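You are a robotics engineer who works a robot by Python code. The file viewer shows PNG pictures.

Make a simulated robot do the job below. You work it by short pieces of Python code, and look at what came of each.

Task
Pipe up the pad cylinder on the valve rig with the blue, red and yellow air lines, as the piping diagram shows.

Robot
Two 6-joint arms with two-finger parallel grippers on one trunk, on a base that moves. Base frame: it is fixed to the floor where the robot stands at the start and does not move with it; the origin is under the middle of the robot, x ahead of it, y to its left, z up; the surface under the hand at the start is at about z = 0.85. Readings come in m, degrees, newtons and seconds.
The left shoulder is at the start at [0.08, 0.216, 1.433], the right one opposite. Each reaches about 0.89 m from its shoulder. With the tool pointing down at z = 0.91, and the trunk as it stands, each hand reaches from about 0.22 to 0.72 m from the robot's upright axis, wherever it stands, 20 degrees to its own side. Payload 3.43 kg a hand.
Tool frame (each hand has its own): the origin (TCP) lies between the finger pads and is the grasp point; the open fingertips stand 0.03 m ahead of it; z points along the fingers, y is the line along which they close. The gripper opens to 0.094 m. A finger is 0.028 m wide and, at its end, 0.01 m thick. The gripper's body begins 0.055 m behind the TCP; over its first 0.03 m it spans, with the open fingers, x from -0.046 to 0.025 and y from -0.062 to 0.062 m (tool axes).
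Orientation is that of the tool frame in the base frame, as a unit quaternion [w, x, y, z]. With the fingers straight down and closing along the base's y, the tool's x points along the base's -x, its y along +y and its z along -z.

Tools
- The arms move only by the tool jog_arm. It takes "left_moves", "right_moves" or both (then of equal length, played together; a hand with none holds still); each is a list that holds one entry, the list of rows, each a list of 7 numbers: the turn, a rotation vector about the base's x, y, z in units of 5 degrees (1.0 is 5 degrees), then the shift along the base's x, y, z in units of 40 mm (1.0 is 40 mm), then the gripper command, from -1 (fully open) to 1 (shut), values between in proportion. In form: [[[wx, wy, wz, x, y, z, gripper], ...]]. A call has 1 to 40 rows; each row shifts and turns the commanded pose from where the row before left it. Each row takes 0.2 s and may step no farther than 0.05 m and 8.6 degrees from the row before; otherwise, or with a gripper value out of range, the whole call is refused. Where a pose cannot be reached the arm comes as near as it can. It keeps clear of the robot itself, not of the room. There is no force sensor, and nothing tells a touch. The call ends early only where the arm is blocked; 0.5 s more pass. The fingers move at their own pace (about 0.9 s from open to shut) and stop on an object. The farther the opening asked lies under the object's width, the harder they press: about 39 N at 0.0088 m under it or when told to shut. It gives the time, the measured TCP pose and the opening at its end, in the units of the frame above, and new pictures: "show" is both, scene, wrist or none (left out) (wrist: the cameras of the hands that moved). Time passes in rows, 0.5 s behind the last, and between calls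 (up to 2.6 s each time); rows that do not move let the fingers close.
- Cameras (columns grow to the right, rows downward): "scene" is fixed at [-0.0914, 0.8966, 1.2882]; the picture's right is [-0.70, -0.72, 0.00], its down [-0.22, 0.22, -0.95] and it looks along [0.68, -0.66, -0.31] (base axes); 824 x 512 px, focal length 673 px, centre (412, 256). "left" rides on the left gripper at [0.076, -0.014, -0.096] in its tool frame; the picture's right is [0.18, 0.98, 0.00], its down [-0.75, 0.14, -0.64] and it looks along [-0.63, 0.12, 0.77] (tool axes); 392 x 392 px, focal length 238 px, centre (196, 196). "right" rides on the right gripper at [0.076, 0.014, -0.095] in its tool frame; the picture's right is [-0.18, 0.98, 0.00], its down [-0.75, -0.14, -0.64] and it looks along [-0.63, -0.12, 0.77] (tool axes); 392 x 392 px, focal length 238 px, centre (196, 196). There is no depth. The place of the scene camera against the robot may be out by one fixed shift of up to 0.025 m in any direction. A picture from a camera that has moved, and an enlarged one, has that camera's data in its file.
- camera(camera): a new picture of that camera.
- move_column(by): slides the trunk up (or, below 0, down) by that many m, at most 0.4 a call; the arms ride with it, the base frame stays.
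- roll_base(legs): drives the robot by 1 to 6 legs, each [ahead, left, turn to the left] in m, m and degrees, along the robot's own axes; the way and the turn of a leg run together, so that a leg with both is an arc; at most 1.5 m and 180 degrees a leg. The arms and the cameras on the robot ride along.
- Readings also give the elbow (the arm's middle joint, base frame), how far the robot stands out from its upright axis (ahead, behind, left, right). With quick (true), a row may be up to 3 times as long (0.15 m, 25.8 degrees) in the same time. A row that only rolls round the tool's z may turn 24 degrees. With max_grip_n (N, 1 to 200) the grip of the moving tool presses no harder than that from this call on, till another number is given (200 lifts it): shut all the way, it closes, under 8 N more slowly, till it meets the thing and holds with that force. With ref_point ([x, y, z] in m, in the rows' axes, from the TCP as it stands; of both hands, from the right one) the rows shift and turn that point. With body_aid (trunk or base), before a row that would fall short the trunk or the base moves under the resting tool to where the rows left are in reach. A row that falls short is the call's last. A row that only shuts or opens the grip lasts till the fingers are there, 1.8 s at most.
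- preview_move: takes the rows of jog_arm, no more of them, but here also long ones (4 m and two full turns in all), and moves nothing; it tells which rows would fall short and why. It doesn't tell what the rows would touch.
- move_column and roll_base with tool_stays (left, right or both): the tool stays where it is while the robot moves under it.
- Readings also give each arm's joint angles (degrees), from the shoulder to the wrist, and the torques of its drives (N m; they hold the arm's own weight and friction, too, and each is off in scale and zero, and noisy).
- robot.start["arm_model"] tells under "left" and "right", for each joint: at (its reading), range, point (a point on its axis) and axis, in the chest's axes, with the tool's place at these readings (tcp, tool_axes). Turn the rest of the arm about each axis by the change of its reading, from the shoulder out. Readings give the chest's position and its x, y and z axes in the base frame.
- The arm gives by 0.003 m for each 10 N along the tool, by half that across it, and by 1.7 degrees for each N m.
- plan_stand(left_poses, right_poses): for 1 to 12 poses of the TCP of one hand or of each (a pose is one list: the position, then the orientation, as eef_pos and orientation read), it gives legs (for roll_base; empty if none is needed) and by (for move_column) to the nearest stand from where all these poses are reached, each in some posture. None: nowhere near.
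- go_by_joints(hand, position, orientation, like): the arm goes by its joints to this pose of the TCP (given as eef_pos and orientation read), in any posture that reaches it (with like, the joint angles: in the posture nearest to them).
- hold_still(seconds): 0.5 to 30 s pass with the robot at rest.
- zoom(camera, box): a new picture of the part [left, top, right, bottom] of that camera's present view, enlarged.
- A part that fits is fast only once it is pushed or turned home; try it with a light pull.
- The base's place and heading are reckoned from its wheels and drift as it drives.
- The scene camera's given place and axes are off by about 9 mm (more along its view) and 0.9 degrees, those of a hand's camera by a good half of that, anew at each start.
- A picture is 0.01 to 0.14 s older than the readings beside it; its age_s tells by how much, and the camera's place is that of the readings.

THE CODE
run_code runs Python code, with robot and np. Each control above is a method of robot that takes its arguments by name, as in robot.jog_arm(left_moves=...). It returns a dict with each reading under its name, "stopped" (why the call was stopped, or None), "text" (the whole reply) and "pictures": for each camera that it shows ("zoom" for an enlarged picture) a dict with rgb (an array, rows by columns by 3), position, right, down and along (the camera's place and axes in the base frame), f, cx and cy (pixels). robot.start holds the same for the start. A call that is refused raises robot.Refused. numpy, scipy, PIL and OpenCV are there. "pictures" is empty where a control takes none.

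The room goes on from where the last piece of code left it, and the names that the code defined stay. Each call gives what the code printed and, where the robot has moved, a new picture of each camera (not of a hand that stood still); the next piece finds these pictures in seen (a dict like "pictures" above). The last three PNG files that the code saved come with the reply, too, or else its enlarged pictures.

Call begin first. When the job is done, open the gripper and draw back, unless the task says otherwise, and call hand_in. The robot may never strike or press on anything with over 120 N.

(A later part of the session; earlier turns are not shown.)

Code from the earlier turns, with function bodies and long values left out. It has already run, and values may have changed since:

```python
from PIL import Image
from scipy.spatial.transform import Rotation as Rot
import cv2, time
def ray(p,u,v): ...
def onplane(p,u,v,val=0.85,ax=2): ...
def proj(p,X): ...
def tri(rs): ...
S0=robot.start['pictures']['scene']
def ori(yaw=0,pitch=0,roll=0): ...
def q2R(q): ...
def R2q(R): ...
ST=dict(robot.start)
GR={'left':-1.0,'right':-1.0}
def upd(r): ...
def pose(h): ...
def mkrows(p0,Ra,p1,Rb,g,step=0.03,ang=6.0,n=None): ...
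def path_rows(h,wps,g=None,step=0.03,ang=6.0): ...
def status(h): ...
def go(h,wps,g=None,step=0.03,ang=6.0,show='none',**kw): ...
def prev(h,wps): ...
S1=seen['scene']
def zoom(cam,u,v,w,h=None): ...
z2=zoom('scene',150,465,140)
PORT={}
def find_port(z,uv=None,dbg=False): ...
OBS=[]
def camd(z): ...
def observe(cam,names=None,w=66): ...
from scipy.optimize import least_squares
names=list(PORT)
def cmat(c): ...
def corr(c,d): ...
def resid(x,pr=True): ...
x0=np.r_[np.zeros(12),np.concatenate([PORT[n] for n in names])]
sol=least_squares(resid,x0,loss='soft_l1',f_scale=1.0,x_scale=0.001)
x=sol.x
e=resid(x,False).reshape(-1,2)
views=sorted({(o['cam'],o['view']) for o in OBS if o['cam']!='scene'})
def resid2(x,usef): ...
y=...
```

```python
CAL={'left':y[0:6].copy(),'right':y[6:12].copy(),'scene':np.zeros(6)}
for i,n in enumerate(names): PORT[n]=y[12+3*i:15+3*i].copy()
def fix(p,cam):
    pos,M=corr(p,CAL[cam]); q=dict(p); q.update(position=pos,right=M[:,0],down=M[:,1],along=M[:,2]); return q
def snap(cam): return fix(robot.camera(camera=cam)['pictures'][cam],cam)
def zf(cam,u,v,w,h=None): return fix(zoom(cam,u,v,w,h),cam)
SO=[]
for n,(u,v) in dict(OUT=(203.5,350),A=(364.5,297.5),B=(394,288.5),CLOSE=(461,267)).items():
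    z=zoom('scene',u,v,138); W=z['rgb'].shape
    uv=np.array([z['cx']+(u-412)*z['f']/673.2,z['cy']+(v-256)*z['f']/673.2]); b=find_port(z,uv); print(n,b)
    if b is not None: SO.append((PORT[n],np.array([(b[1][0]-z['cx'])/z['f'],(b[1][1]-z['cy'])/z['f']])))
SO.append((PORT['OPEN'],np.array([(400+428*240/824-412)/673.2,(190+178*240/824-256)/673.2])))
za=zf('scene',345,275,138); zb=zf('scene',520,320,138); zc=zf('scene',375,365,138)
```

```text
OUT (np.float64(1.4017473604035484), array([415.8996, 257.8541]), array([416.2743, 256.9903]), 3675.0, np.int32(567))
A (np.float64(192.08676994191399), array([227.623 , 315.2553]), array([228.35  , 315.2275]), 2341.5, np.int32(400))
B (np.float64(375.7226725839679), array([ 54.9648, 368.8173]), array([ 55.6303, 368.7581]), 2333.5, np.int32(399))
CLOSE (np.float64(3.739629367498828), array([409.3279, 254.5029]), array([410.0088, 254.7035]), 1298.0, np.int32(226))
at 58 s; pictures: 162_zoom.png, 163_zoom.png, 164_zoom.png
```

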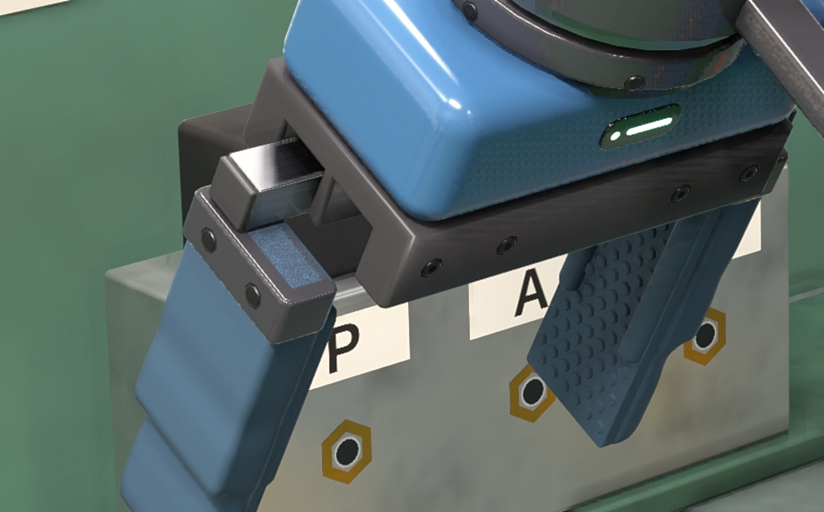

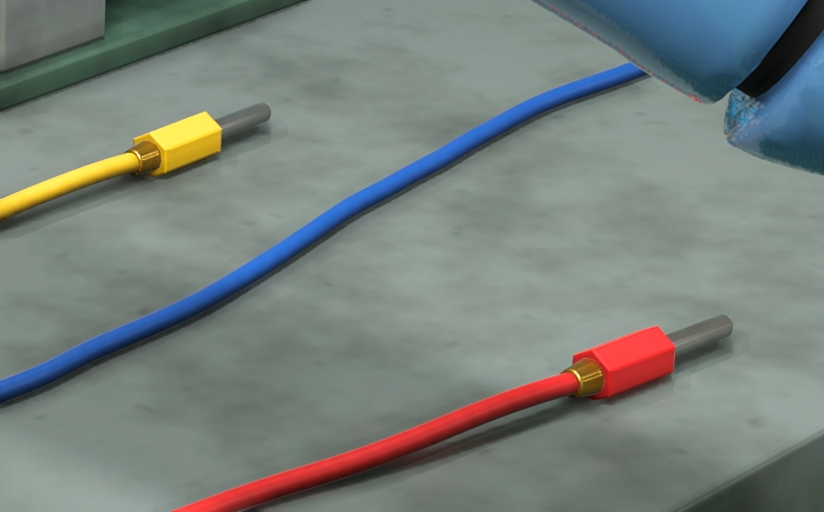

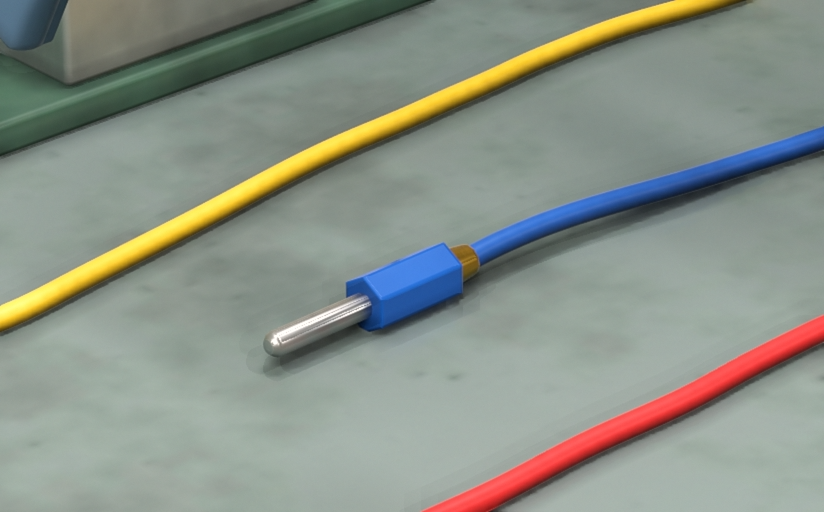

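```python
SO=[SO[0],(PORT['P'],SO[1][1]),SO[3],SO[4]]
V=[]
for (xx,yy,zz,ya,pi) in [(0.62,-0.05,0.95,0,10),(0.62,0.03,0.95,-40,15)]:
    go('right',[([xx,yy,zz],ori(ya,pi))]); f=snap('right'); u,v=proj(f,[0.66,0.0,0.856]); z=zf('right',u,v,110); V.append((f,z))
def save(ims,name='m.png',sc=1):
    H=max(i.shape[0] for i in ims); im=np.hstack([np.pad(i,((0,H-i.shape[0]),(0,0),(0,0))) for i in ims])
    if sc!=1: im=cv2.resize(im,None,fx=sc,fy=sc,interpolation=cv2.INTER_CUBIC)
    Image.fromarray(im).save(name)
save([V[0][1]['rgb'],V[1][1]['rgb']],'m.png',2)
save([V[0][0]['rgb'],V[1][0]['rgb']],'m2.png',1)
```

```text
right t 59.7 [ 0.6197 -0.05    0.9509] yaw -0.1 pitch 9.9 roll -0.2 open 0.0942 q [-18.2, 29.7, 0.0, 69.8, -3.3, -90.2, 18.0] stop None
right t 61.7 [0.6187 0.0314 0.9517] yaw -39.5 pitch 15.4 roll 0.4 open 0.0942 q [-29.4, 37.7, 0.0, 55.5, -14.2, -87.4, 69.0] stop None
at 62 s; pictures: scene, right, m.png, m2.png
```

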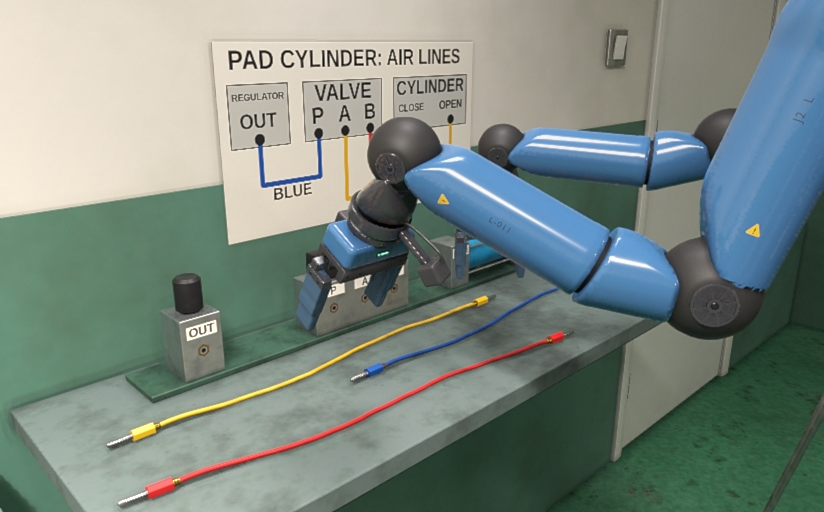

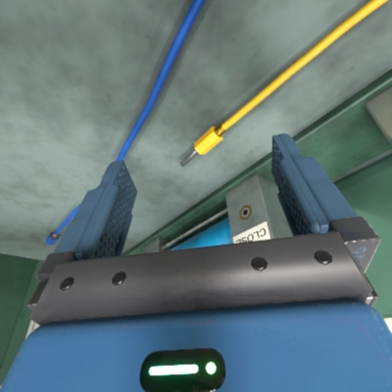

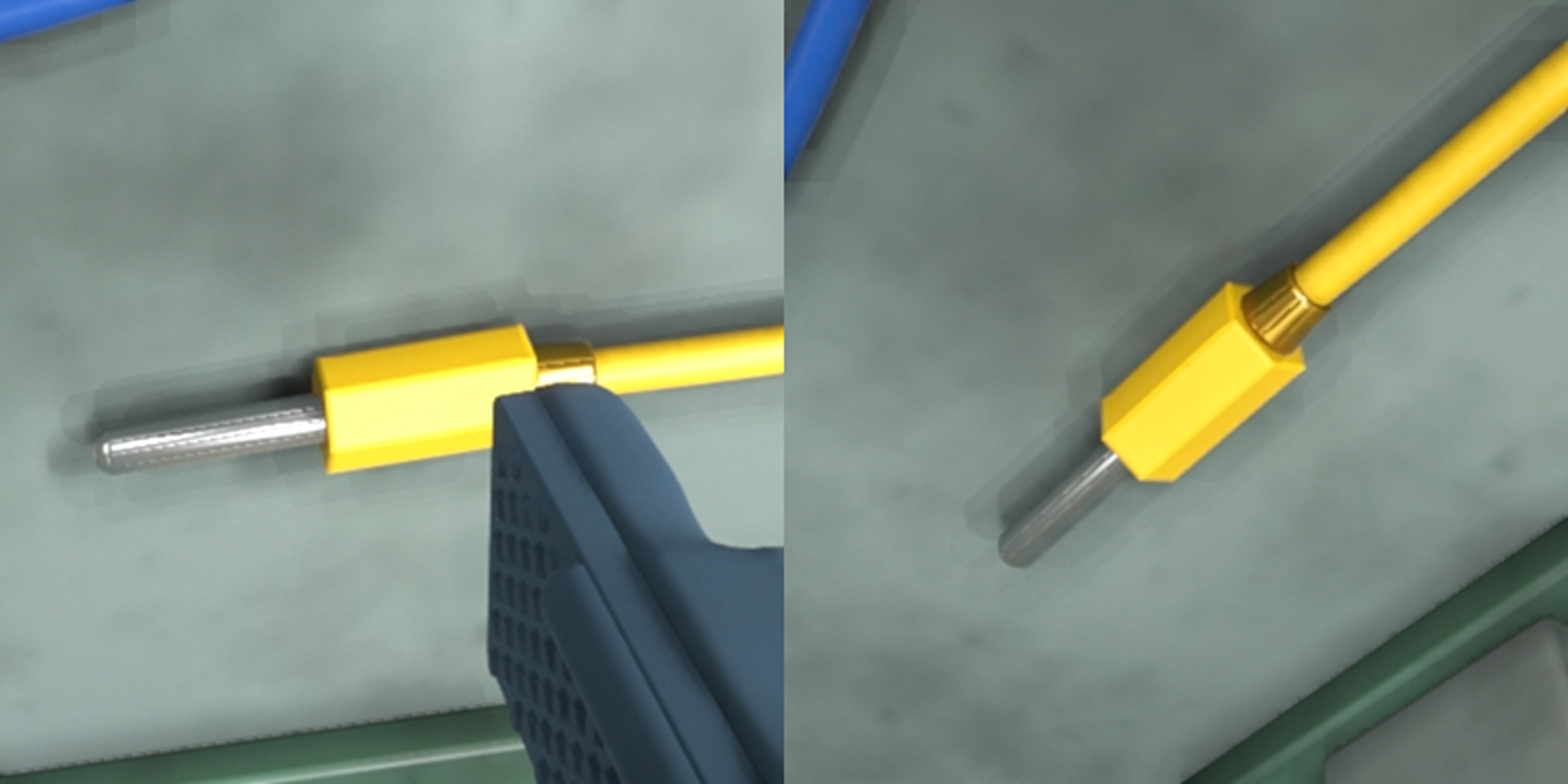

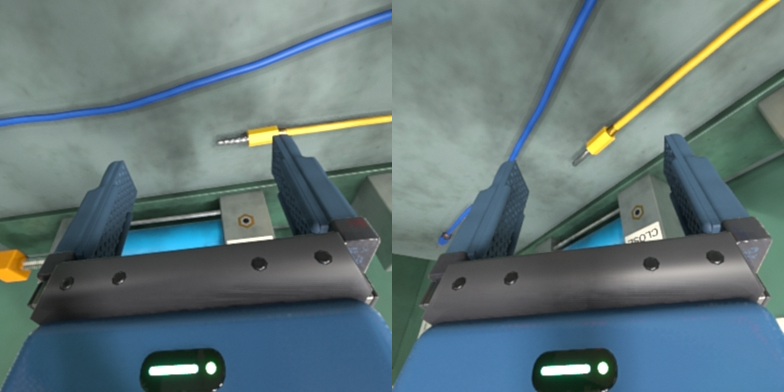

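```python
za,zb=V[0][1],V[1][1]
def T2(a,b): return tri([ray(za,a[0]/2,a[1]/2),ray(zb,(b[0]-784)/2,b[1]/2)])
tip=T2((112,456),(1017,549)); print('tip ball centre',tip)
c1=T2((328,393),(1103,440)); print('front vertex near top',c1)
c2=T2((329,450),(1139,481)); print('front vertex 2',c2)
c3=T2((523,325),(1229,283)); print('rear low vertex',c3)
c4=T2((536,360),(1229,318)); print('rear vertex',c4)
c5=T2((597,369),(1313,287)); print('ferrule end',c5)
def topview(p,x0,x1,y0,y1,z,res=0.0005):
    xs=np.arange(x1,x0,-res); ys=np.arange(y1,y0,-res); X,Y=np.meshgrid(xs,ys,indexing='ij')
    d=np.stack([X,Y,np.full_like(X,z)],-1)-p['position']; zz=d@p['along']
    u=p['cx']+p['f']*(d@p['right'])/zz-0.5; v=p['cy']+p['f']*(d@p['down'])/zz-0.5
    return cv2.remap(p['rgb'],u.astype(np.float32),v.astype(np.float32),cv2.INTER_LINEAR)
def hp(im):
    g=im.astype(np.float32).mean(2); return cv2.GaussianBlur(g,(0,0),2)-cv2.GaussianBlur(g,(0,0),14)
for zt in np.arange(0.842,0.859,0.001):
    a=hp(topview(V[0][0],0.615,0.645,-0.02,0.06,zt)); b=hp(topview(V[1][0],0.615,0.645,-0.02,0.06,zt))
    print(round(zt,3),round(float((a*b).sum()/np.sqrt((a*a).sum()*(b*b).sum())),3),end='; ')
save([topview(V[0][0],0.55,0.72,-0.08,0.1,0.85),topview(V[1][0],0.55,0.72,-0.08,0.1,0.85)],'m.png',2)
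```

```text
tip ball centre (array([ 0.661 , -0.0368,  0.8575]), [0.00017440643895809798, 0.00017440643895818517])
front vertex near top (array([ 0.6539, -0.0089,  0.8615]), [0.00015844336668651825, 0.00015844336668654671])
front vertex 2 (array([ 0.6605, -0.0094,  0.8648]), [0.0002891389648627166, 0.00028913896486292977])
rear low vertex (array([0.6541, 0.0169, 0.8541]), [0.00014261255762864023, 0.00014261255762856883])
rear vertex (array([0.6537, 0.0167, 0.8616]), [0.0002575440303056406, 0.00025754403030563193])
ferrule end (array([0.6598, 0.0254, 0.8586]), [0.0004634564613749923, 0.0004634564613748112])
0.842 0.105; 0.843 0.176; 0.844 0.255; 0.845 0.338; 0.846 0.423; 0.847 0.509; 0.848 0.588; 0.849 0.651; 0.85 0.691; 0.851 0.698; 0.852 0.67; 0.853 0.611; 0.854 0.529; 0.855 0.437; 0.856 0.344; 0.857 0.25; 0.858 0.167; 0.859 0.094;
at 62 s; pictures: m.png
```

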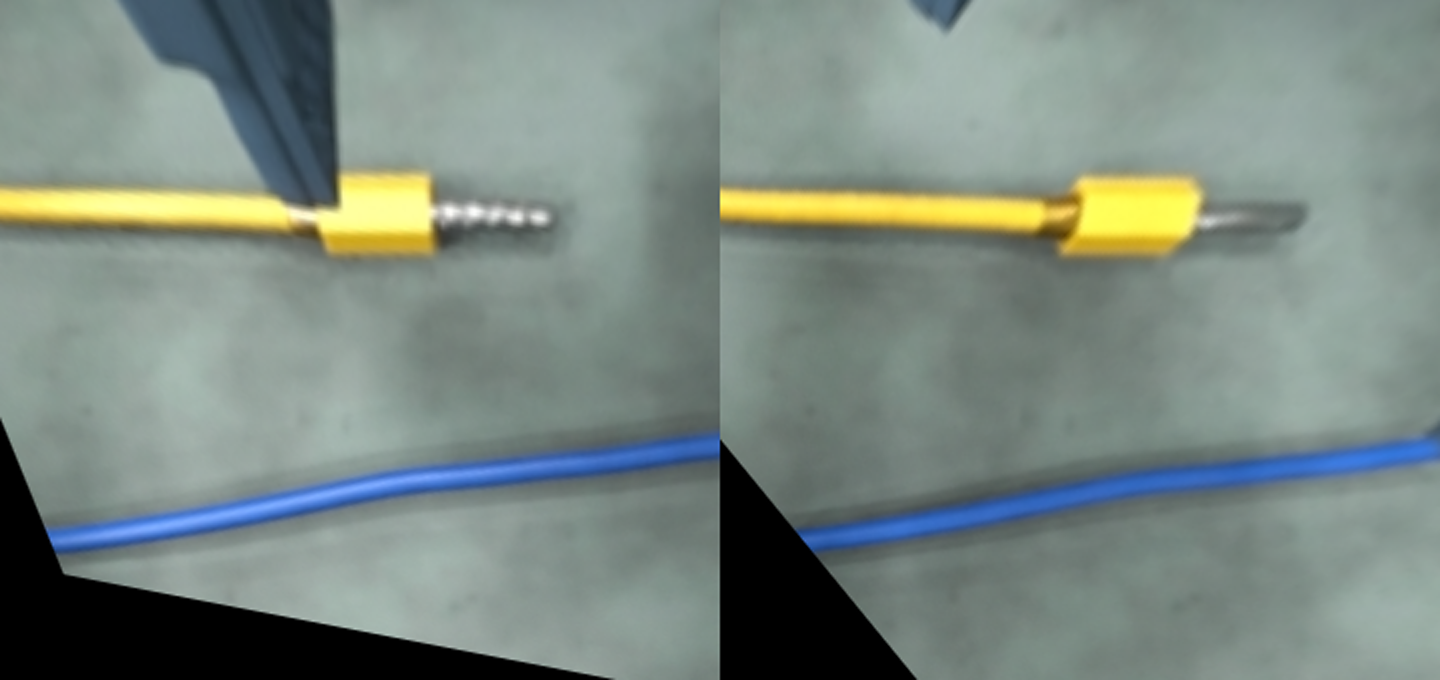

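```python
ZT=0.8505; ZP=0.8575
Lq=fix(seen['left'],'left') if 'left' in seen else None
Lq=snap('left')
zb1=zf('left',115,43,80); zy1=zf('left',345,137,66)
go('right',[([0.52,-0.2,1.02],ori(0,30,0))])
zs1=zf('scene',375,365,138); zs2=zf('scene',150,465,138); zs3=zf('scene',520,320,138)
save([zb1['rgb'],zy1['rgb']],'m.png',2)
```

```text
right t 63.9 [ 0.5189 -0.2013  1.0197] yaw -0.4 pitch 29.5 roll -0.1 open 0.0942 q [-2.7, 1.2, 0.0, 118.7, -1.7, -90.4, 2.5] stop None
at 64 s; pictures: scene, right, m.png
```

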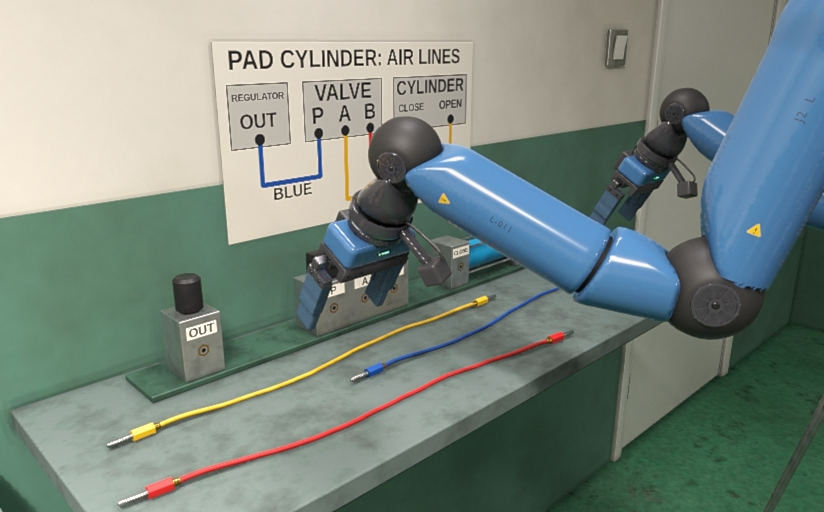

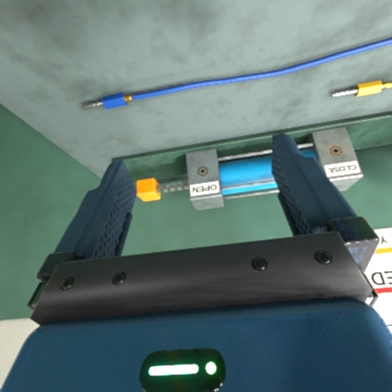

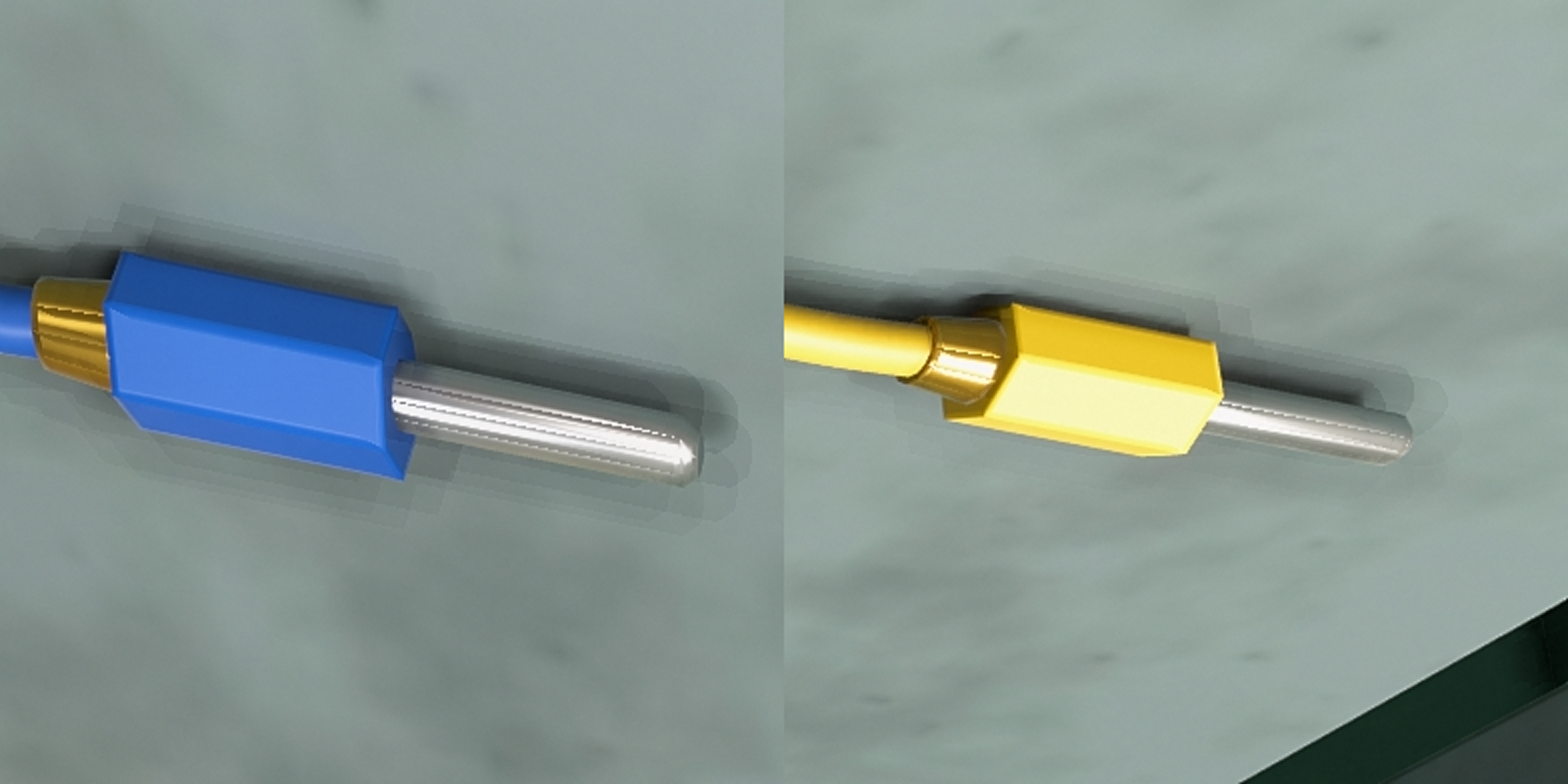

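```python
bt=onplane(zb1,672/2,447/2,ZP); yt=onplane(zy1,(1390-784)/2,438/2,ZP); print(bt,yt)
def xn(z,u,v): return np.array([(u-z['cx'])/z['f'],(v-z['cy'])/z['f']])
SO2=SO+[(bt,xn(zs1,276,343)),(yt,xn(z2,170,136)),(tip[0],xn(zs3,261,113))]
def rs(d):
    p,M=corr(S0,d); out=[]
    for X,x_ in SO2:
        Y=M.T@(X-p); out+=list((Y[:2]/Y[2]-x_)*Y[2]*1000/0.6)
    return np.r_[out,d[:3]/0.025,d[3:]/0.02]
s=least_squares(rs,np.zeros(6),x_scale=0.001); print(s.x,np.round(s.fun*0.6,2)); CAL['scene']=s.x
def plan_view(p=None,name='top.png',x0=0.35,x1=0.85,y0=-0.5,y1=0.85,z=0.855,res=0.001):
    if p is None: p=snap('scene')
    im=np.ascontiguousarray(topview(p,x0,x1,y0,y1,z,res))
    for xx in np.arange(np.ceil(x0*10)/10,x1,0.1):
        r=int((x1-xx)/res); cv2.line(im,(0,r),(im.shape[1],r),(255,255,255),1); cv2.putText(im,'%.1f'%xx,(2,r-2),0,0.45,(255,255,0),1)
    for yy in np.arange(np.ceil(y0*10)/10,y1,0.1):
        c=int((y1-yy)/res); cv2.line(im,(c,0),(c,im.shape[0]),(255,255,255),1); cv2.putText(im,'%.1f'%yy,(c+2,12),0,0.45,(255,255,0),1)
    Image.fromarray(im).save(name)
Sf=fix(S0,'scene'); plan_view(Sf,'top0.png'); plan_view(fix(S1,'scene'),'top1.png')
print('door foot',onplane(Sf,615,460,0.0),'table corners',onplane(Sf,712,281,ZT),onplane(Sf,12,410,ZT),onplane(Sf,345,511,ZT))
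print('plate front',onplane(Sf,154,403,ZT),'knob top',onplane(Sf,187,279,0.76,0),'coil',onplane(Sf,324,257,0.738,0))
```

```text
[0.5869 0.36   0.8575] [0.6574 0.6673 0.8575]
[ 0.0049 -0.0381  0.0107 -0.0061 -0.0138 -0.0093] [ 0.03  0.38 -0.23 -0.93 -0.5  -2.67  1.12  4.56 -0.22  0.57  0.42  1.08 -0.62 -3.    0.12 -0.91  0.26 -0.18 -0.41 -0.28]
door foot [ 0.82  -0.892  0.   ] table corners [ 0.4227 -0.4261  0.8505] [0.8366 0.7261 0.8505] [0.3859 0.53   0.8505]
plate front [0.7277 0.5838 0.8505] knob top [0.76   0.5058 0.9979] coil [0.738  0.2913 0.9864]
at 64 s; pictures: top0.png, top1.png
```

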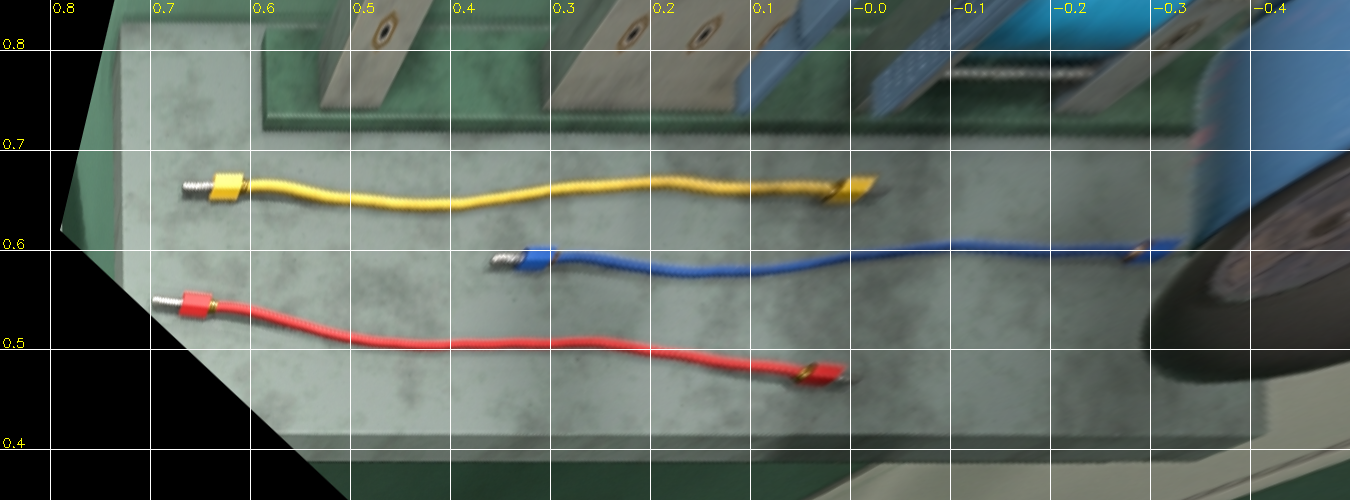

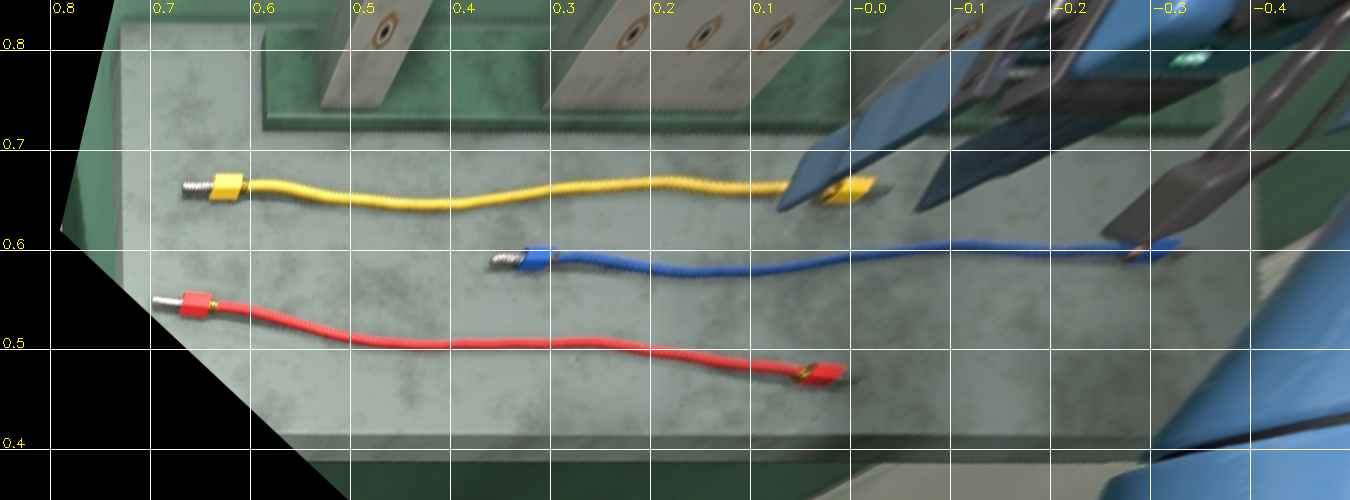

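```python
SO2=[o for i,o in enumerate(SO2) if i!=3]
s=least_squares(rs,np.zeros(6),x_scale=0.001); print(s.x,np.round(s.fun*0.6,2)); CAL['scene']=s.x
go('left',[([0.50,0.36,1.06],ori(0,25,0))]); go('right',[([0.50,-0.2,1.06],ori(0,25,0))])
r=upd(robot.roll_base(legs=[[0.07,0,0]])); print(r['text'])
r=upd(robot.move_column(by=-0.06)); print(r['text'])
```

```text
[ 0.0048 -0.0261  0.0109  0.0057 -0.0139 -0.0075] [ 0.03  0.08  0.09  0.1  -0.1   0.25  0.18  0.22 -0.16 -0.25 -0.03 -0.41  0.12 -0.63  0.26  0.17 -0.42 -0.23]
left t 64.9 [0.5    0.3604 1.061 ] yaw -0.1 pitch 25.1 roll 0.0 open 0.0938 q [23.6, 8.5, 0.0, 119.7, 10.1, -104.8, -19.1] stop None
right t 65.6 [ 0.4994 -0.2015  1.0594] yaw 0.1 pitch 25.3 roll 0.1 open 0.0942 q [-2.5, 4.0, 0.0, 124.9, -1.1, -103.6, 2.0] stop None
t: 67.4
left_eef_pos: [0.5723, 0.3609, 1.0616]
left_orientation: [0.217, 0.002, 0.976, -0.001]
left_opening: 0.0938
left_joint angles: [23.7, 8.6, 0.0, 119.6, 10.2, -104.7, -19.2]
left_joint torques: [-1.06, 9.39, 0.4, 4.48, 0.21, 0.41, 0.05]
left_elbow: [0.2343, 0.2523, 1.0782]
right_eef_pos: [0.5728, -0.2017, 1.0586]
right_orientation: [0.217, 0.0, 0.976, 0.0]
right_opening: 0.0942
right_joint angles: [-2.4, 4.1, 0.0, 124.8, -1.1, -103.8, 2.0]
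right_joint torques: [0.27, 13.59, 0.42, 5.67, 0.06, 0.34, -0.06]
right_elbow: [0.216, -0.2126, 1.0737]
trunk travel left (down, up): [-0.765, 0.075]
robot x, y, heading: [0.0711, 0.0019, -0.1]
stands out: [0.527, 0.376, 0.423, 0.304]
chest position: [0.0733, 0.0017, 1.4328]
chest axes: [[1.0, 0.0005, -0.0017], [-0.0005, 1.0, -0.0001], [0.0017, 0.0001, 1.0]]
t: 68.7
left_eef_pos: [0.5717, 0.3616, 1.0008]
left_orientation: [0.217, 0.002, 0.976, 0.0]
left_opening: 0.0938
left_joint angles: [23.7, 8.6, 0.0, 119.6, 10.2, -104.8, -19.2]
left_joint torques: [-0.53, 9.01, 0.65, 4.87, 0.27, 0.52, -0.06]
left_elbow: [0.2337, 0.2515, 1.0193]
right_eef_pos: [0.572, -0.2019, 0.9992]
right_orientation: [0.217, 0.0, 0.976, 0.0]
right_opening: 0.0942
right_joint angles: [-2.4, 4.2, 0.0, 124.7, -1.1, -103.7, 2.0]
right_joint torques: [0.17, 12.66, 0.65, 6.53, 0.03, 0.48, -0.08]
right_elbow: [0.2147, -0.2114, 1.0163]
trunk travel left (down, up): [-0.705, 0.135]
robot x, y, heading: [0.0709, 0.0019, -0.1]
stands out: [0.527, 0.376, 0.423, 0.304]
chest position: [0.0711, -0.0013, 1.3732]
chest axes: [[1.0, 0.0005, -0.0005], [-0.0005, 1.0, -0.0001], [0.0005, 0.0001, 1.0]]
at 69 s; pictures: scene, right, left
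```

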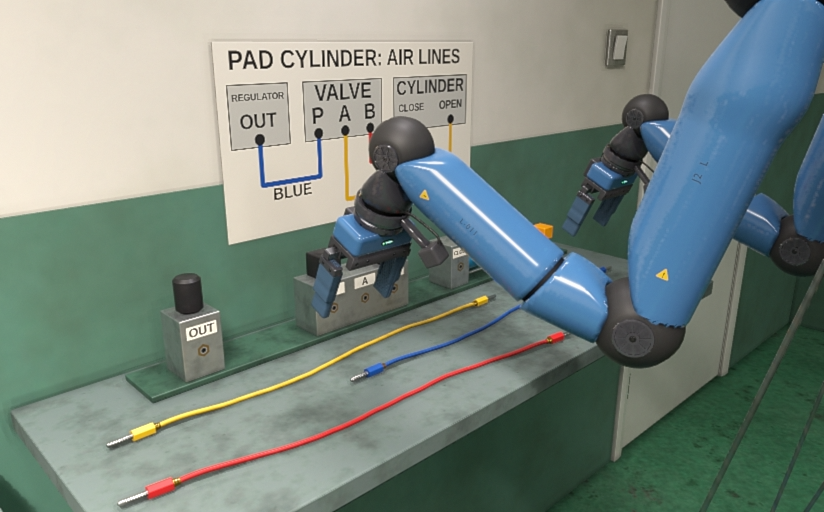

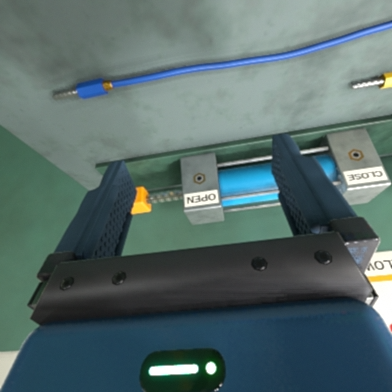

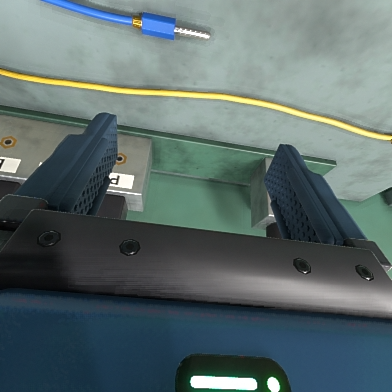

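```python
OBS_OLD=list(OBS); OBS.clear(); PORT_OLD={k:v.copy() for k,v in PORT.items()}
for (xx,yy,zz,ya,pi) in [(0.64,0.50,0.95,0,20),(0.63,0.44,0.95,35,22),(0.63,0.33,0.95,-35,22),(0.64,0.22,0.95,0,20),(0.63,0.12,0.95,30,22)]:
    go('left',[([xx,yy,zz],ori(ya,pi))]); observe('left')
go('left',[([0.56,0.42,1.0],ori(0,25))])
for (xx,yy,zz,ya,pi) in [(0.64,-0.21,0.95,0,20),(0.63,-0.28,0.95,35,22),(0.63,-0.15,0.95,-35,22),(0.64,-0.02,0.95,0,20),(0.63,0.05,0.95,-35,22)]:
    go('right',[([xx,yy,zz],ori(ya,pi))]); observe('right')
def rd(d):
    out=[]
    for o in OBS:
        p,M=corr(o['c'],CAL[o['cam']]); X=PORT_OLD[o['name']]; X=X+d[:3]+np.array([-(X[1]-0.15)*d[3],0,0])
        Y=M.T@(X-p); out+=list((Y[:2]/Y[2]-o['xn'])*Y[2]*1000)
    return np.array(out)
s=least_squares(rd,np.zeros(4),x_scale=0.001,loss='soft_l1'); print(s.x*1000,np.round(s.fun,2))
```

```text
left t 70.5 [0.6397 0.5008 0.9517] yaw -0.2 pitch 20.1 roll -0.2 open 0.0938 q [34.3, 26.8, 0.0, 83.9, 11.4, -94.0, -32.0] stop None
left [('OUT', [11.2, -38.4], [1.4, -0.2])]
left t 72.2 [0.6285 0.4393 0.9497] yaw 35.2 pitch 22.0 roll 0.4 open 0.0938 q [23.2, 18.1, 0.0, 96.5, -4.7, -93.0, 10.7] stop None
left [('OUT', [2.5, -42.3], [-1.7, 0.4])]
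left t 75.0 [0.6309 0.3282 0.9494] yaw -34.8 pitch 21.7 roll -0.3 open 0.0938 q [20.7, 17.3, 0.0, 98.0, 18.4, -102.0, -49.5] stop None
left [('B', [-2.9, -31.9], [2.1, -1.5]), ('A', [0.5, -34.5], [0.6, 1.0]), ('P', [4.5, -39.4], [1.1, 0.7])]
left t 76.8 [0.639  0.2222 0.9502] yaw -0.1 pitch 20.3 roll 0.0 open 0.0938 q [0.9, 13.0, 0.0, 104.4, 0.4, -97.1, -1.0] stop None
left [('A', [8.8, -42.3], [-0.0, 1.5]), ('P', [8.8, -42.4], [-0.8, 1.2])]
left t 78.6 [0.6311 0.1206 0.947 ] yaw 29.9 pitch 22.0 roll 0.1 open 0.0938 q [-18.1, 15.4, 0.0, 100.3, -16.5, -100.3, 42.7] stop None
left [('B', [0.1, -38.1], [-1.5, 0.8]), ('A', [-0.0, -33.5], [-1.2, -2.5]), ('P', [-0.5, -32.5], [-1.3, 0.4])]
left t 81.3 [0.5607 0.4193 1.0024] yaw -0.0 pitch 24.8 roll -0.1 open 0.0938 q [32.3, 11.3, 0.0, 116.0, 13.7, -105.6, -26.2] stop None
right t 82.4 [ 0.6404 -0.2089  0.9493] yaw -0.0 pitch 20.0 roll -0.1 open 0.0942 q [-0.9, 13.3, 0.0, 104.2, -0.4, -97.4, 0.8] stop None
right [('OPEN', [14.6, 4.9], [0.2, 1.3])]
right t 84.0 [ 0.6284 -0.2812  0.9518] yaw 35.1 pitch 22.2 roll 0.2 open 0.0942 q [14.8, 14.8, 0.0, 101.9, 17.2, -101.7, -44.2] stop None
right [('OPEN', [16.9, 5.5], [-1.1, 0.9])]
right t 87.0 [ 0.63   -0.1488  0.9495] yaw -35.1 pitch 21.9 roll -0.2 open 0.0942 q [-14.9, 15.0, 0.0, 101.3, -17.1, -101.4, 44.4] stop None
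right [('OPEN', [3.3, -1.9], [1.4, 0.7])]
right t 88.7 [ 0.6401 -0.0198  0.9502] yaw 0.1 pitch 19.8 roll -0.1 open 0.0942 q [-25.1, 19.9, 0.0, 94.5, -8.4, -96.2, 22.7] stop None
right [('OPEN', [70.2, -10.6], [0.8, 1.1]), ('CLOSE', [11.2, -2.2], [0.8, 1.2])]
right t 90.5 [0.6296 0.0496 0.9504] yaw -35.2 pitch 22.1 roll 0.1 open 0.0942 q [-36.6, 28.3, 0.0, 80.7, -21.2, -100.7, 66.3] stop None
right [('CLOSE', [7.8, 1.5], [1.5, 0.5])]
[0.2943 0.1832 0.3833 0.433 ] [-0.75 -0.4   0.25  0.98  0.58  0.37  0.48  0.12  0.33  0.19 -0.44  0.26 -0.2   0.32  0.6  -0.17  0.75 -0.29  0.78  0.05 -0.34 -0.54 -1.49 -1.16  0.87 -0.04
 -0.67  0.32 -0.37  0.65 -0.04 -0.68]
at 90 s; pictures: scene, right, left, 222_zoom.png, 225_zoom.png, 226_zoom.png
```

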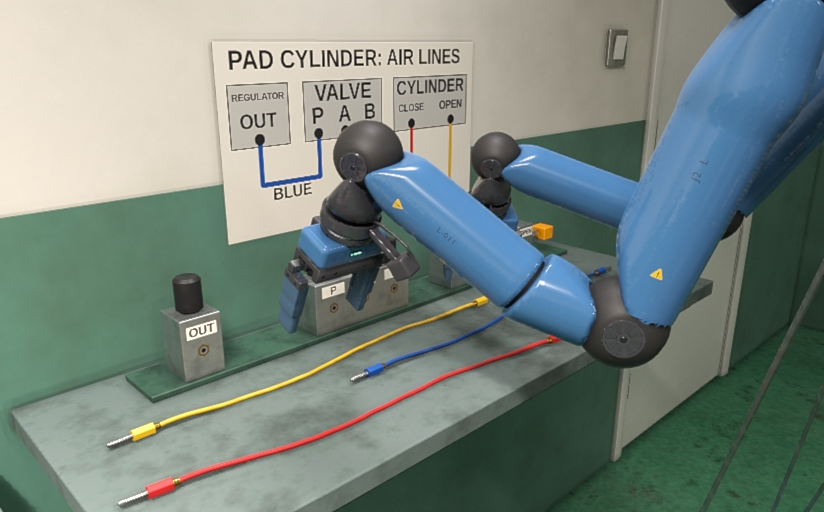

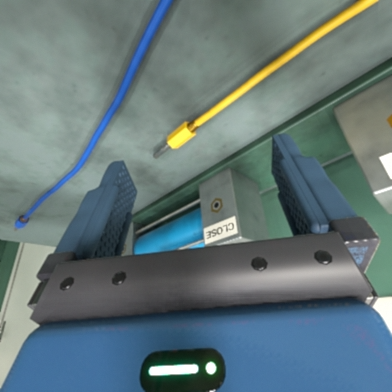

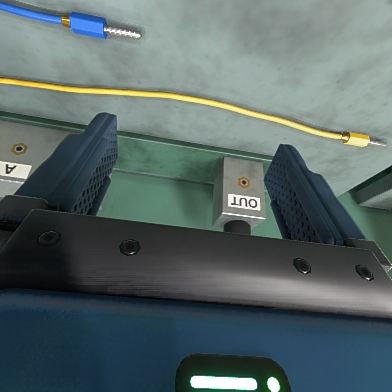

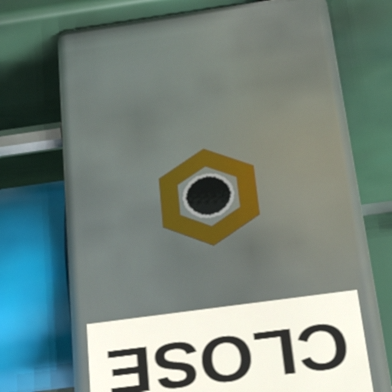

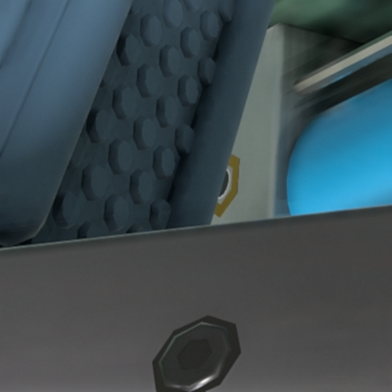

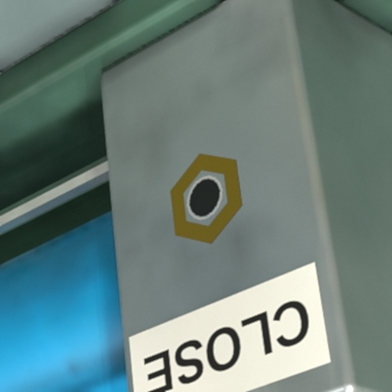

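```python
d=s.x
for n in PORT: PORT[n]=PORT_OLD[n]+d[:3]*0.8+np.array([-(PORT_OLD[n][1]-0.15)*d[3],0,0])
print(PORT)
PIT=20.
def axes_of(yaw,el=0):
    a=np.array([np.cos(np.radians(yaw))*np.cos(np.radians(el)),np.sin(np.radians(yaw))*np.cos(np.radians(el)),np.sin(np.radians(el))])
    l=np.array([-np.sin(np.radians(yaw)),np.cos(np.radians(yaw)),0]); return a,l,np.cross(a,l)
def projs(p,X):
    d=np.asarray(X)-p['position']; z=d@p['along']
    return np.stack([p['cx']+p['f']*(d@p['right'])/z,p['cy']+p['f']*(d@p['down'])/z],-1)
def plug_parts(F,a,l,u,roll=0):
    # F: centre of the body's front face
    th=np.radians(np.arange(6)*60+90+roll); hx=0.0075*(np.cos(th)[:,None]*l+np.sin(th)[:,None]*u)
    t=np.linspace(0,2*np.pi,24,endpoint=False); ci=np.cos(t)[:,None]*l+np.sin(t)[:,None]*u
    body=np.r_[F+hx,F-0.026*a+hx]
    pin=np.r_[F+0.003*ci,F+0.028*a+0.003*ci,F+0.030*a+0.0018*ci]
    fer=np.r_[F-0.026*a+0.0052*ci,F-0.034*a+0.004*ci]
    return body,pin,fer
def hull(uv): return cv2.convexHull(uv.astype(np.float32))[:,0]
def draw(p,polys,sc=2,pts=()):
    im=cv2.resize(p['rgb'],None,fx=sc,fy=sc,interpolation=cv2.INTER_CUBIC)
    for P in polys:
        h=hull(projs(p,P)); cv2.polylines(im,[np.round((h*sc-0.5)*16).astype(np.int32)],True,(255,0,255),1,cv2.LINE_AA,4)
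    for X in pts:
        c=np.round(proj(p,X)*sc-0.5).astype(int); cv2.drawMarker(im,(int(c[0]),int(c[1])),(0,255,255),cv2.MARKER_CROSS,12,1)
    return im
def pads(h):
    p,R=pose(h); o=ST[h+'_opening']/2
    return [np.array([p+R@np.array([sx*0.014,sy*o,zz]) for sx in(-1,1) for zz in (0.0,0.03)]) for sy in(-1,1)]
def grasp_pose(F,yaw,pit=PIT,clear=0.0012,lead=0.002):
    a,l,u=axes_of(yaw); s,c=np.sin(np.radians(pit)),np.cos(np.radians(pit))
    p=np.array(F)-a*(0.03*s+0.014*c+lead); p[2]=ZT+clear+0.03*c+0.014*s
    return p,ori(yaw,pit)
def gcmd(w): return 1-2*w/0.094
Fr=np.array([0.472,0.022,ZP]); yr=-96
p,R=grasp_pose(Fr,yr)
prev('right',[(p+[0,0,0.08],R),(p,R),([0.46,-0.33,p[2]],ori(-90,20))])
go('right',[(p+[0,0,0.08],R),(p+[0,0,0.04],R)],g=gcmd(0.045))
f=snap('right'); u,v=proj(f,Fr); z=zf('right',u,v+15,130)
save([draw(z,list(plug_parts(Fr,*axes_of(yr)))+pads('right'))])
```

```text
{'B': array([0.7312, 0.1515, 0.9011]), 'A': array([0.7309, 0.2163, 0.9011]), 'P': array([0.7308, 0.2812, 0.901 ]), 'OPEN': array([ 0.7325, -0.2186,  0.9009]), 'CLOSE': array([ 0.7323, -0.0187,  0.901 ]), 'OUT': array([0.7302, 0.5065, 0.9008])}
right hand would fall short: row 4, 5, 6, 7, 8 (row 4: joint 5 at its end (1 is at the shoulder); short by 0.008 m and 3.0 degrees; another posture of the arm reaches the last pose; with body_aid the robot looks for a place from which the rows are in reach)
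right t 92.0 [0.5597 0.049  0.9552] yaw -62.8 pitch 21.2 roll 0.7 open 0.0453 q [-41.5, 25.4, 0.0, 86.7, -23.0, -115.1, 95.1] stop None
at 92 s; pictures: scene, right, m.png
```

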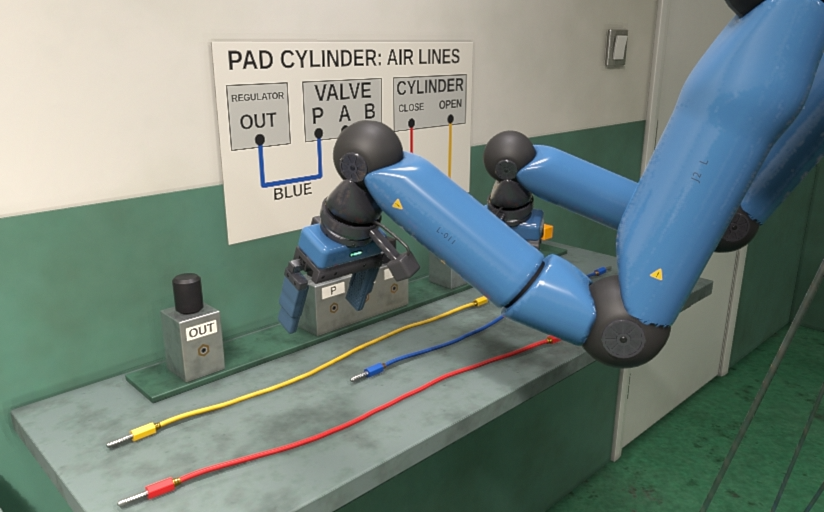

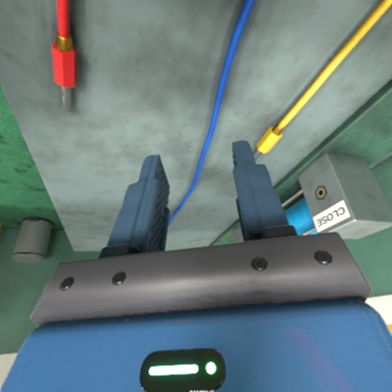

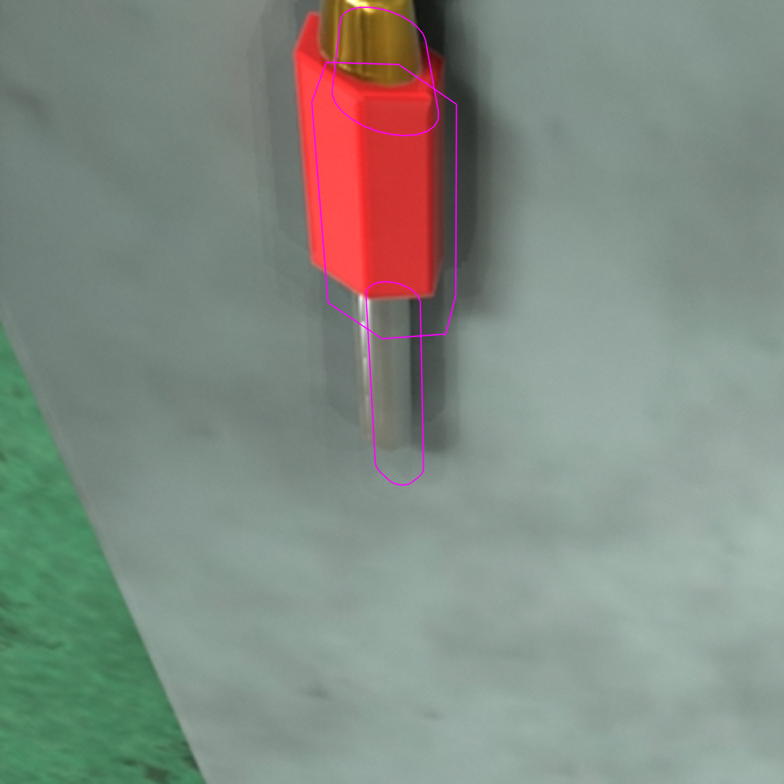

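```python
AM=robot.start['arm_model']
def fk(h,q,chest):
    m=AM[h]; R=np.eye(3); t=np.zeros(3); pts=[]
    for i in range(7):
        ax=np.array(m['axis'][i],float); pt=np.array(m['point'][i],float); pts.append(R@pt+t+chest)
        if np.linalg.norm(ax)<0.5: continue
        Ri=Rot.from_rotvec(ax/np.linalg.norm(ax)*np.radians(q[i]-m['at'][i])).as_matrix()
        t=R@(pt-Ri@pt)+t; R=R@Ri
    return R@np.array(m['tcp'])+t+chest, R@np.array(m['tool_axes']).T, pts
def ik(h,p,R,cz=None,q0=None):
    chest=np.array([0.0712,-0.0005,ST['chest position'][2] if cz is None else cz]); idx=[0,1,3,4,5,6]
    sg=1 if h=='left' else -1
    if q0 is None:
        yv=R[:,1]; yaw=np.degrees(np.arctan2(-yv[0],yv[1])); az=np.degrees(np.arctan2(p[1]-sg*0.216,p[0]-0.15))
        q0=np.array([sg*az,15,0,90,0,-90,sg*(yaw-az)])
    def f(v):
        q=np.zeros(7); q[idx]=v; pp,RR,_=fk(h,q,chest)
        return np.r_[(pp-p)*1000,Rot.from_matrix(RR@R.T).as_rotvec()*300]
    s=least_squares(f,np.array(q0,float)[idx]); q=np.zeros(7); q[idx]=s.x
    return np.round(q,0),round(float(np.linalg.norm(s.fun)),1),np.round(fk(h,q,chest)[2][3],3)
print(fk('right',ST['right_joint angles'],np.array(ST['chest position']))[0],pose('right')[0])
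def ins_pose(n,back=0.0): return PORT[n]+np.array([-0.0255-back,0,0.027]),ori(0,PIT)
for cz in (1.373,1.44,1.50):
    print('cz',cz)
    for nm,h,(p,R) in [('redR','right',grasp_pose([0.47,0.027,ZP],-96)),('redR','left',grasp_pose([0.47,0.027,ZP],-96)),('park','right',grasp_pose([0.46,-0.35,ZP],-90)),('yelR','right',grasp_pose([0.66,-0.009,ZP],-90)),('OPEN','right',ins_pose('OPEN')),('CLOSE','right',ins_pose('CLOSE')),
        ('bluL','left',grasp_pose([0.587,0.333,ZP],90)),('OUT','left',ins_pose('OUT')),('A','left',ins_pose('A')),('yelL','left',grasp_pose([0.66,0.35,ZP],90)),('redL','left',grasp_pose([0.47,0.27,ZP],90)),('bluR','left',grasp_pose([0.6,-0.07,ZP],-90))]:
        print(' ',nm,h,*ik(h,p,R,cz),'  up5:',ik(h,p+[0,0,0.05],R,cz)[0][[3,5]])
def go(h,wps,g=None,step=0.03,ang=6.0,show='none',check=True,**kw):
    rows=path_rows(h,wps,g,step,ang)
    if check:
        t=robot.preview_move(**{h+'_moves':[path_rows(h,wps,g,max(step,0.03),max(ang,6))[:40]]})['text']
        if 'every row is in reach' not in t: raise RuntimeError(t)
    if g is not None: GR[h]=g
    for i in range(0,len(rows),40):
        r=upd(robot.jog_arm(**{h+'_moves':[rows[i:i+40]]},show=show,**kw))
        if r['stopped']: status(h); raise RuntimeError('STOPPED '+str(r['stopped']))
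    status(h)
    if wps[-1][0] is not None and np.linalg.norm(pose(h)[0]-np.array(wps[-1][0]))>0.012: raise RuntimeError('fell short: '+r['text'])
    return r
```

```text
[0.5587 0.0483 0.9562] [0.5597 0.049  0.9552]
cz 1.373
  redR right [ -46.   19.    0.   84.  -14. -118.  137.] 0.0 [ 0.258 -0.106  1.043]   up5: [  91. -126.]
  redR left [ -16.   -1.    0.  110.   20. -104.  -74.] 0.0 [0.179 0.207 1.01 ]   up5: [ 117. -113.]
  park right [   7.   -6.    0.  115.  -21. -105.   77.] 0.0 [ 0.15  -0.216  1.009]   up5: [ 122. -114.]
  yelR right [-31.  44.   0.  42. -17. -96. 121.] 0.0 [ 0.39  -0.074  1.138]   up5: [  53. -106.]
  OPEN right [  0.  23.   0.  86.   0. -89.  -0.] 0.0 [ 0.324 -0.217  1.053]   up5: [ 92. -97.]
  CLOSE right [-22.  29.   0.  76.  -7. -86.  21.] 0.0 [ 0.344 -0.138  1.074]   up5: [ 82. -94.]
  bluL left [   3.   13.    0.   92.  -21. -103.   82.] 0.0 [0.271 0.221 1.029]   up5: [  98. -111.]
  OUT left [ 31.  37.   0.  63.  10. -82. -31.] 0.0 [0.361 0.342 1.104]   up5: [ 70. -90.]
  A left [  0.  22.   0.  87.   0. -89.  -0.] 0.0 [0.323 0.216 1.052]   up5: [ 92. -97.]
  yelL left [  4.  26.   0.  73. -20. -97.  83.] 0.0 [0.342 0.23  1.063]   up5: [  81. -105.]
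  redL left [  -7.   -4.    0.  113.  -21. -110.   90.] 0.0 [0.16  0.214 1.009]   up5: [ 120. -119.]
  bluR left [-23.  22.   0.  80.  18. -93. -65.] 0.0 [0.307 0.149 1.051]   up5: [  87. -101.]
cz 1.44
  redR right [ -46.   19.    0.   72.  -13. -106.  140.] 0.0 [ 0.258 -0.106  1.11 ]   up5: [  81. -115.]
  redR left [-16.  -2.   0.  99.  20. -93. -78.] 0.0 [0.172 0.209 1.077]   up5: [ 107. -101.]
  park right [  7.  -7.   0. 104. -20. -94.  81.] 0.0 [ 0.143 -0.215  1.076]   up5: [ 112. -103.]
  yelR right [-31.  53.   0.  12. -18. -75. 127.] 9.0 [ 0.418 -0.058  1.249]   up5: [ 36. -92.]
  OPEN right [  0.  21.   0.  76.   0. -77.  -0.] 0.0 [ 0.317 -0.217  1.116]   up5: [ 84. -86.]
  CLOSE right [-22.  28.   0.  65.  -8. -75.  23.] 0.0 [ 0.341 -0.139  1.139]   up5: [ 74. -84.]
  bluL left [  3.  13.   0.  80. -20. -92.  86.] 0.0 [0.268 0.221 1.095]   up5: [  89. -101.]
  OUT left [ 31.  37.   0.  49.  11. -70. -33.] 0.0 [0.365 0.344 1.175]   up5: [ 60. -79.]
  A left [  0.  21.   0.  77.   0. -78.  -0.] 0.0 [0.316 0.215 1.115]   up5: [ 84. -86.]
  yelL left [  4.  27.   0.  60. -20. -85.  87.] 0.0 [0.346 0.23  1.133]   up5: [ 70. -94.]
  redL left [ -7.  -6.   0. 102. -20. -99.  94.] 0.0 [0.153 0.215 1.076]   up5: [ 111. -107.]
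  bluR left [-23.  22.   0.  67.  19. -82. -69.] 0.0 [0.308 0.149 1.118]   up5: [ 77. -90.]
cz 1.5
  redR right [-46.  22.   0.  57. -12. -94. 143.] 0.0 [ 0.268 -0.096  1.177]   up5: [  69. -104.]
  redR left [-16.  -1.   0.  87.  20. -83. -82.] 0.0 [0.178 0.207 1.137]   up5: [ 97. -91.]
  park right [  7.  -6.   0.  92. -20. -84.  85.] 0.0 [ 0.148 -0.216  1.136]   up5: [102. -92.]
  yelR right [-31.  48.   0.  12. -18. -68. 128.] 37.3 [ 0.405 -0.066  1.286]   up5: [ 12. -74.]
  OPEN right [  0.  22.   0.  64.   0. -66.  -0.] 0.0 [ 0.323 -0.217  1.179]   up5: [ 74. -76.]
  CLOSE right [-22.  31.   0.  50.  -8. -63.  25.] 0.0 [ 0.352 -0.135  1.207]   up5: [ 63. -73.]
  bluL left [  3.  15.   0.  67. -20. -81.  90.] 0.0 [0.278 0.222 1.159]   up5: [ 78. -90.]
  OUT left [ 31.  45.   0.  24.  13. -52. -37.] 0.0 [0.392 0.361 1.27 ]   up5: [ 47. -68.]
  A left [  0.  22.   0.  64.   0. -66.  -0.] 0.0 [0.321 0.216 1.178]   up5: [ 75. -76.]
  yelL left [  4.  31.   0.  41. -21. -72.  92.] 0.0 [0.37  0.232 1.21 ]   up5: [ 57. -83.]
  redL left [ -7.  -5.   0.  91. -20. -89.  98.] 0.0 [0.158 0.214 1.136]   up5: [101. -97.]
  bluR left [-23.  25.   0.  51.  20. -69. -73.] 0.0 [0.324 0.142 1.188]   up5: [ 65. -80.]
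at 92 s; pictures: none, as the robot has not moved
```

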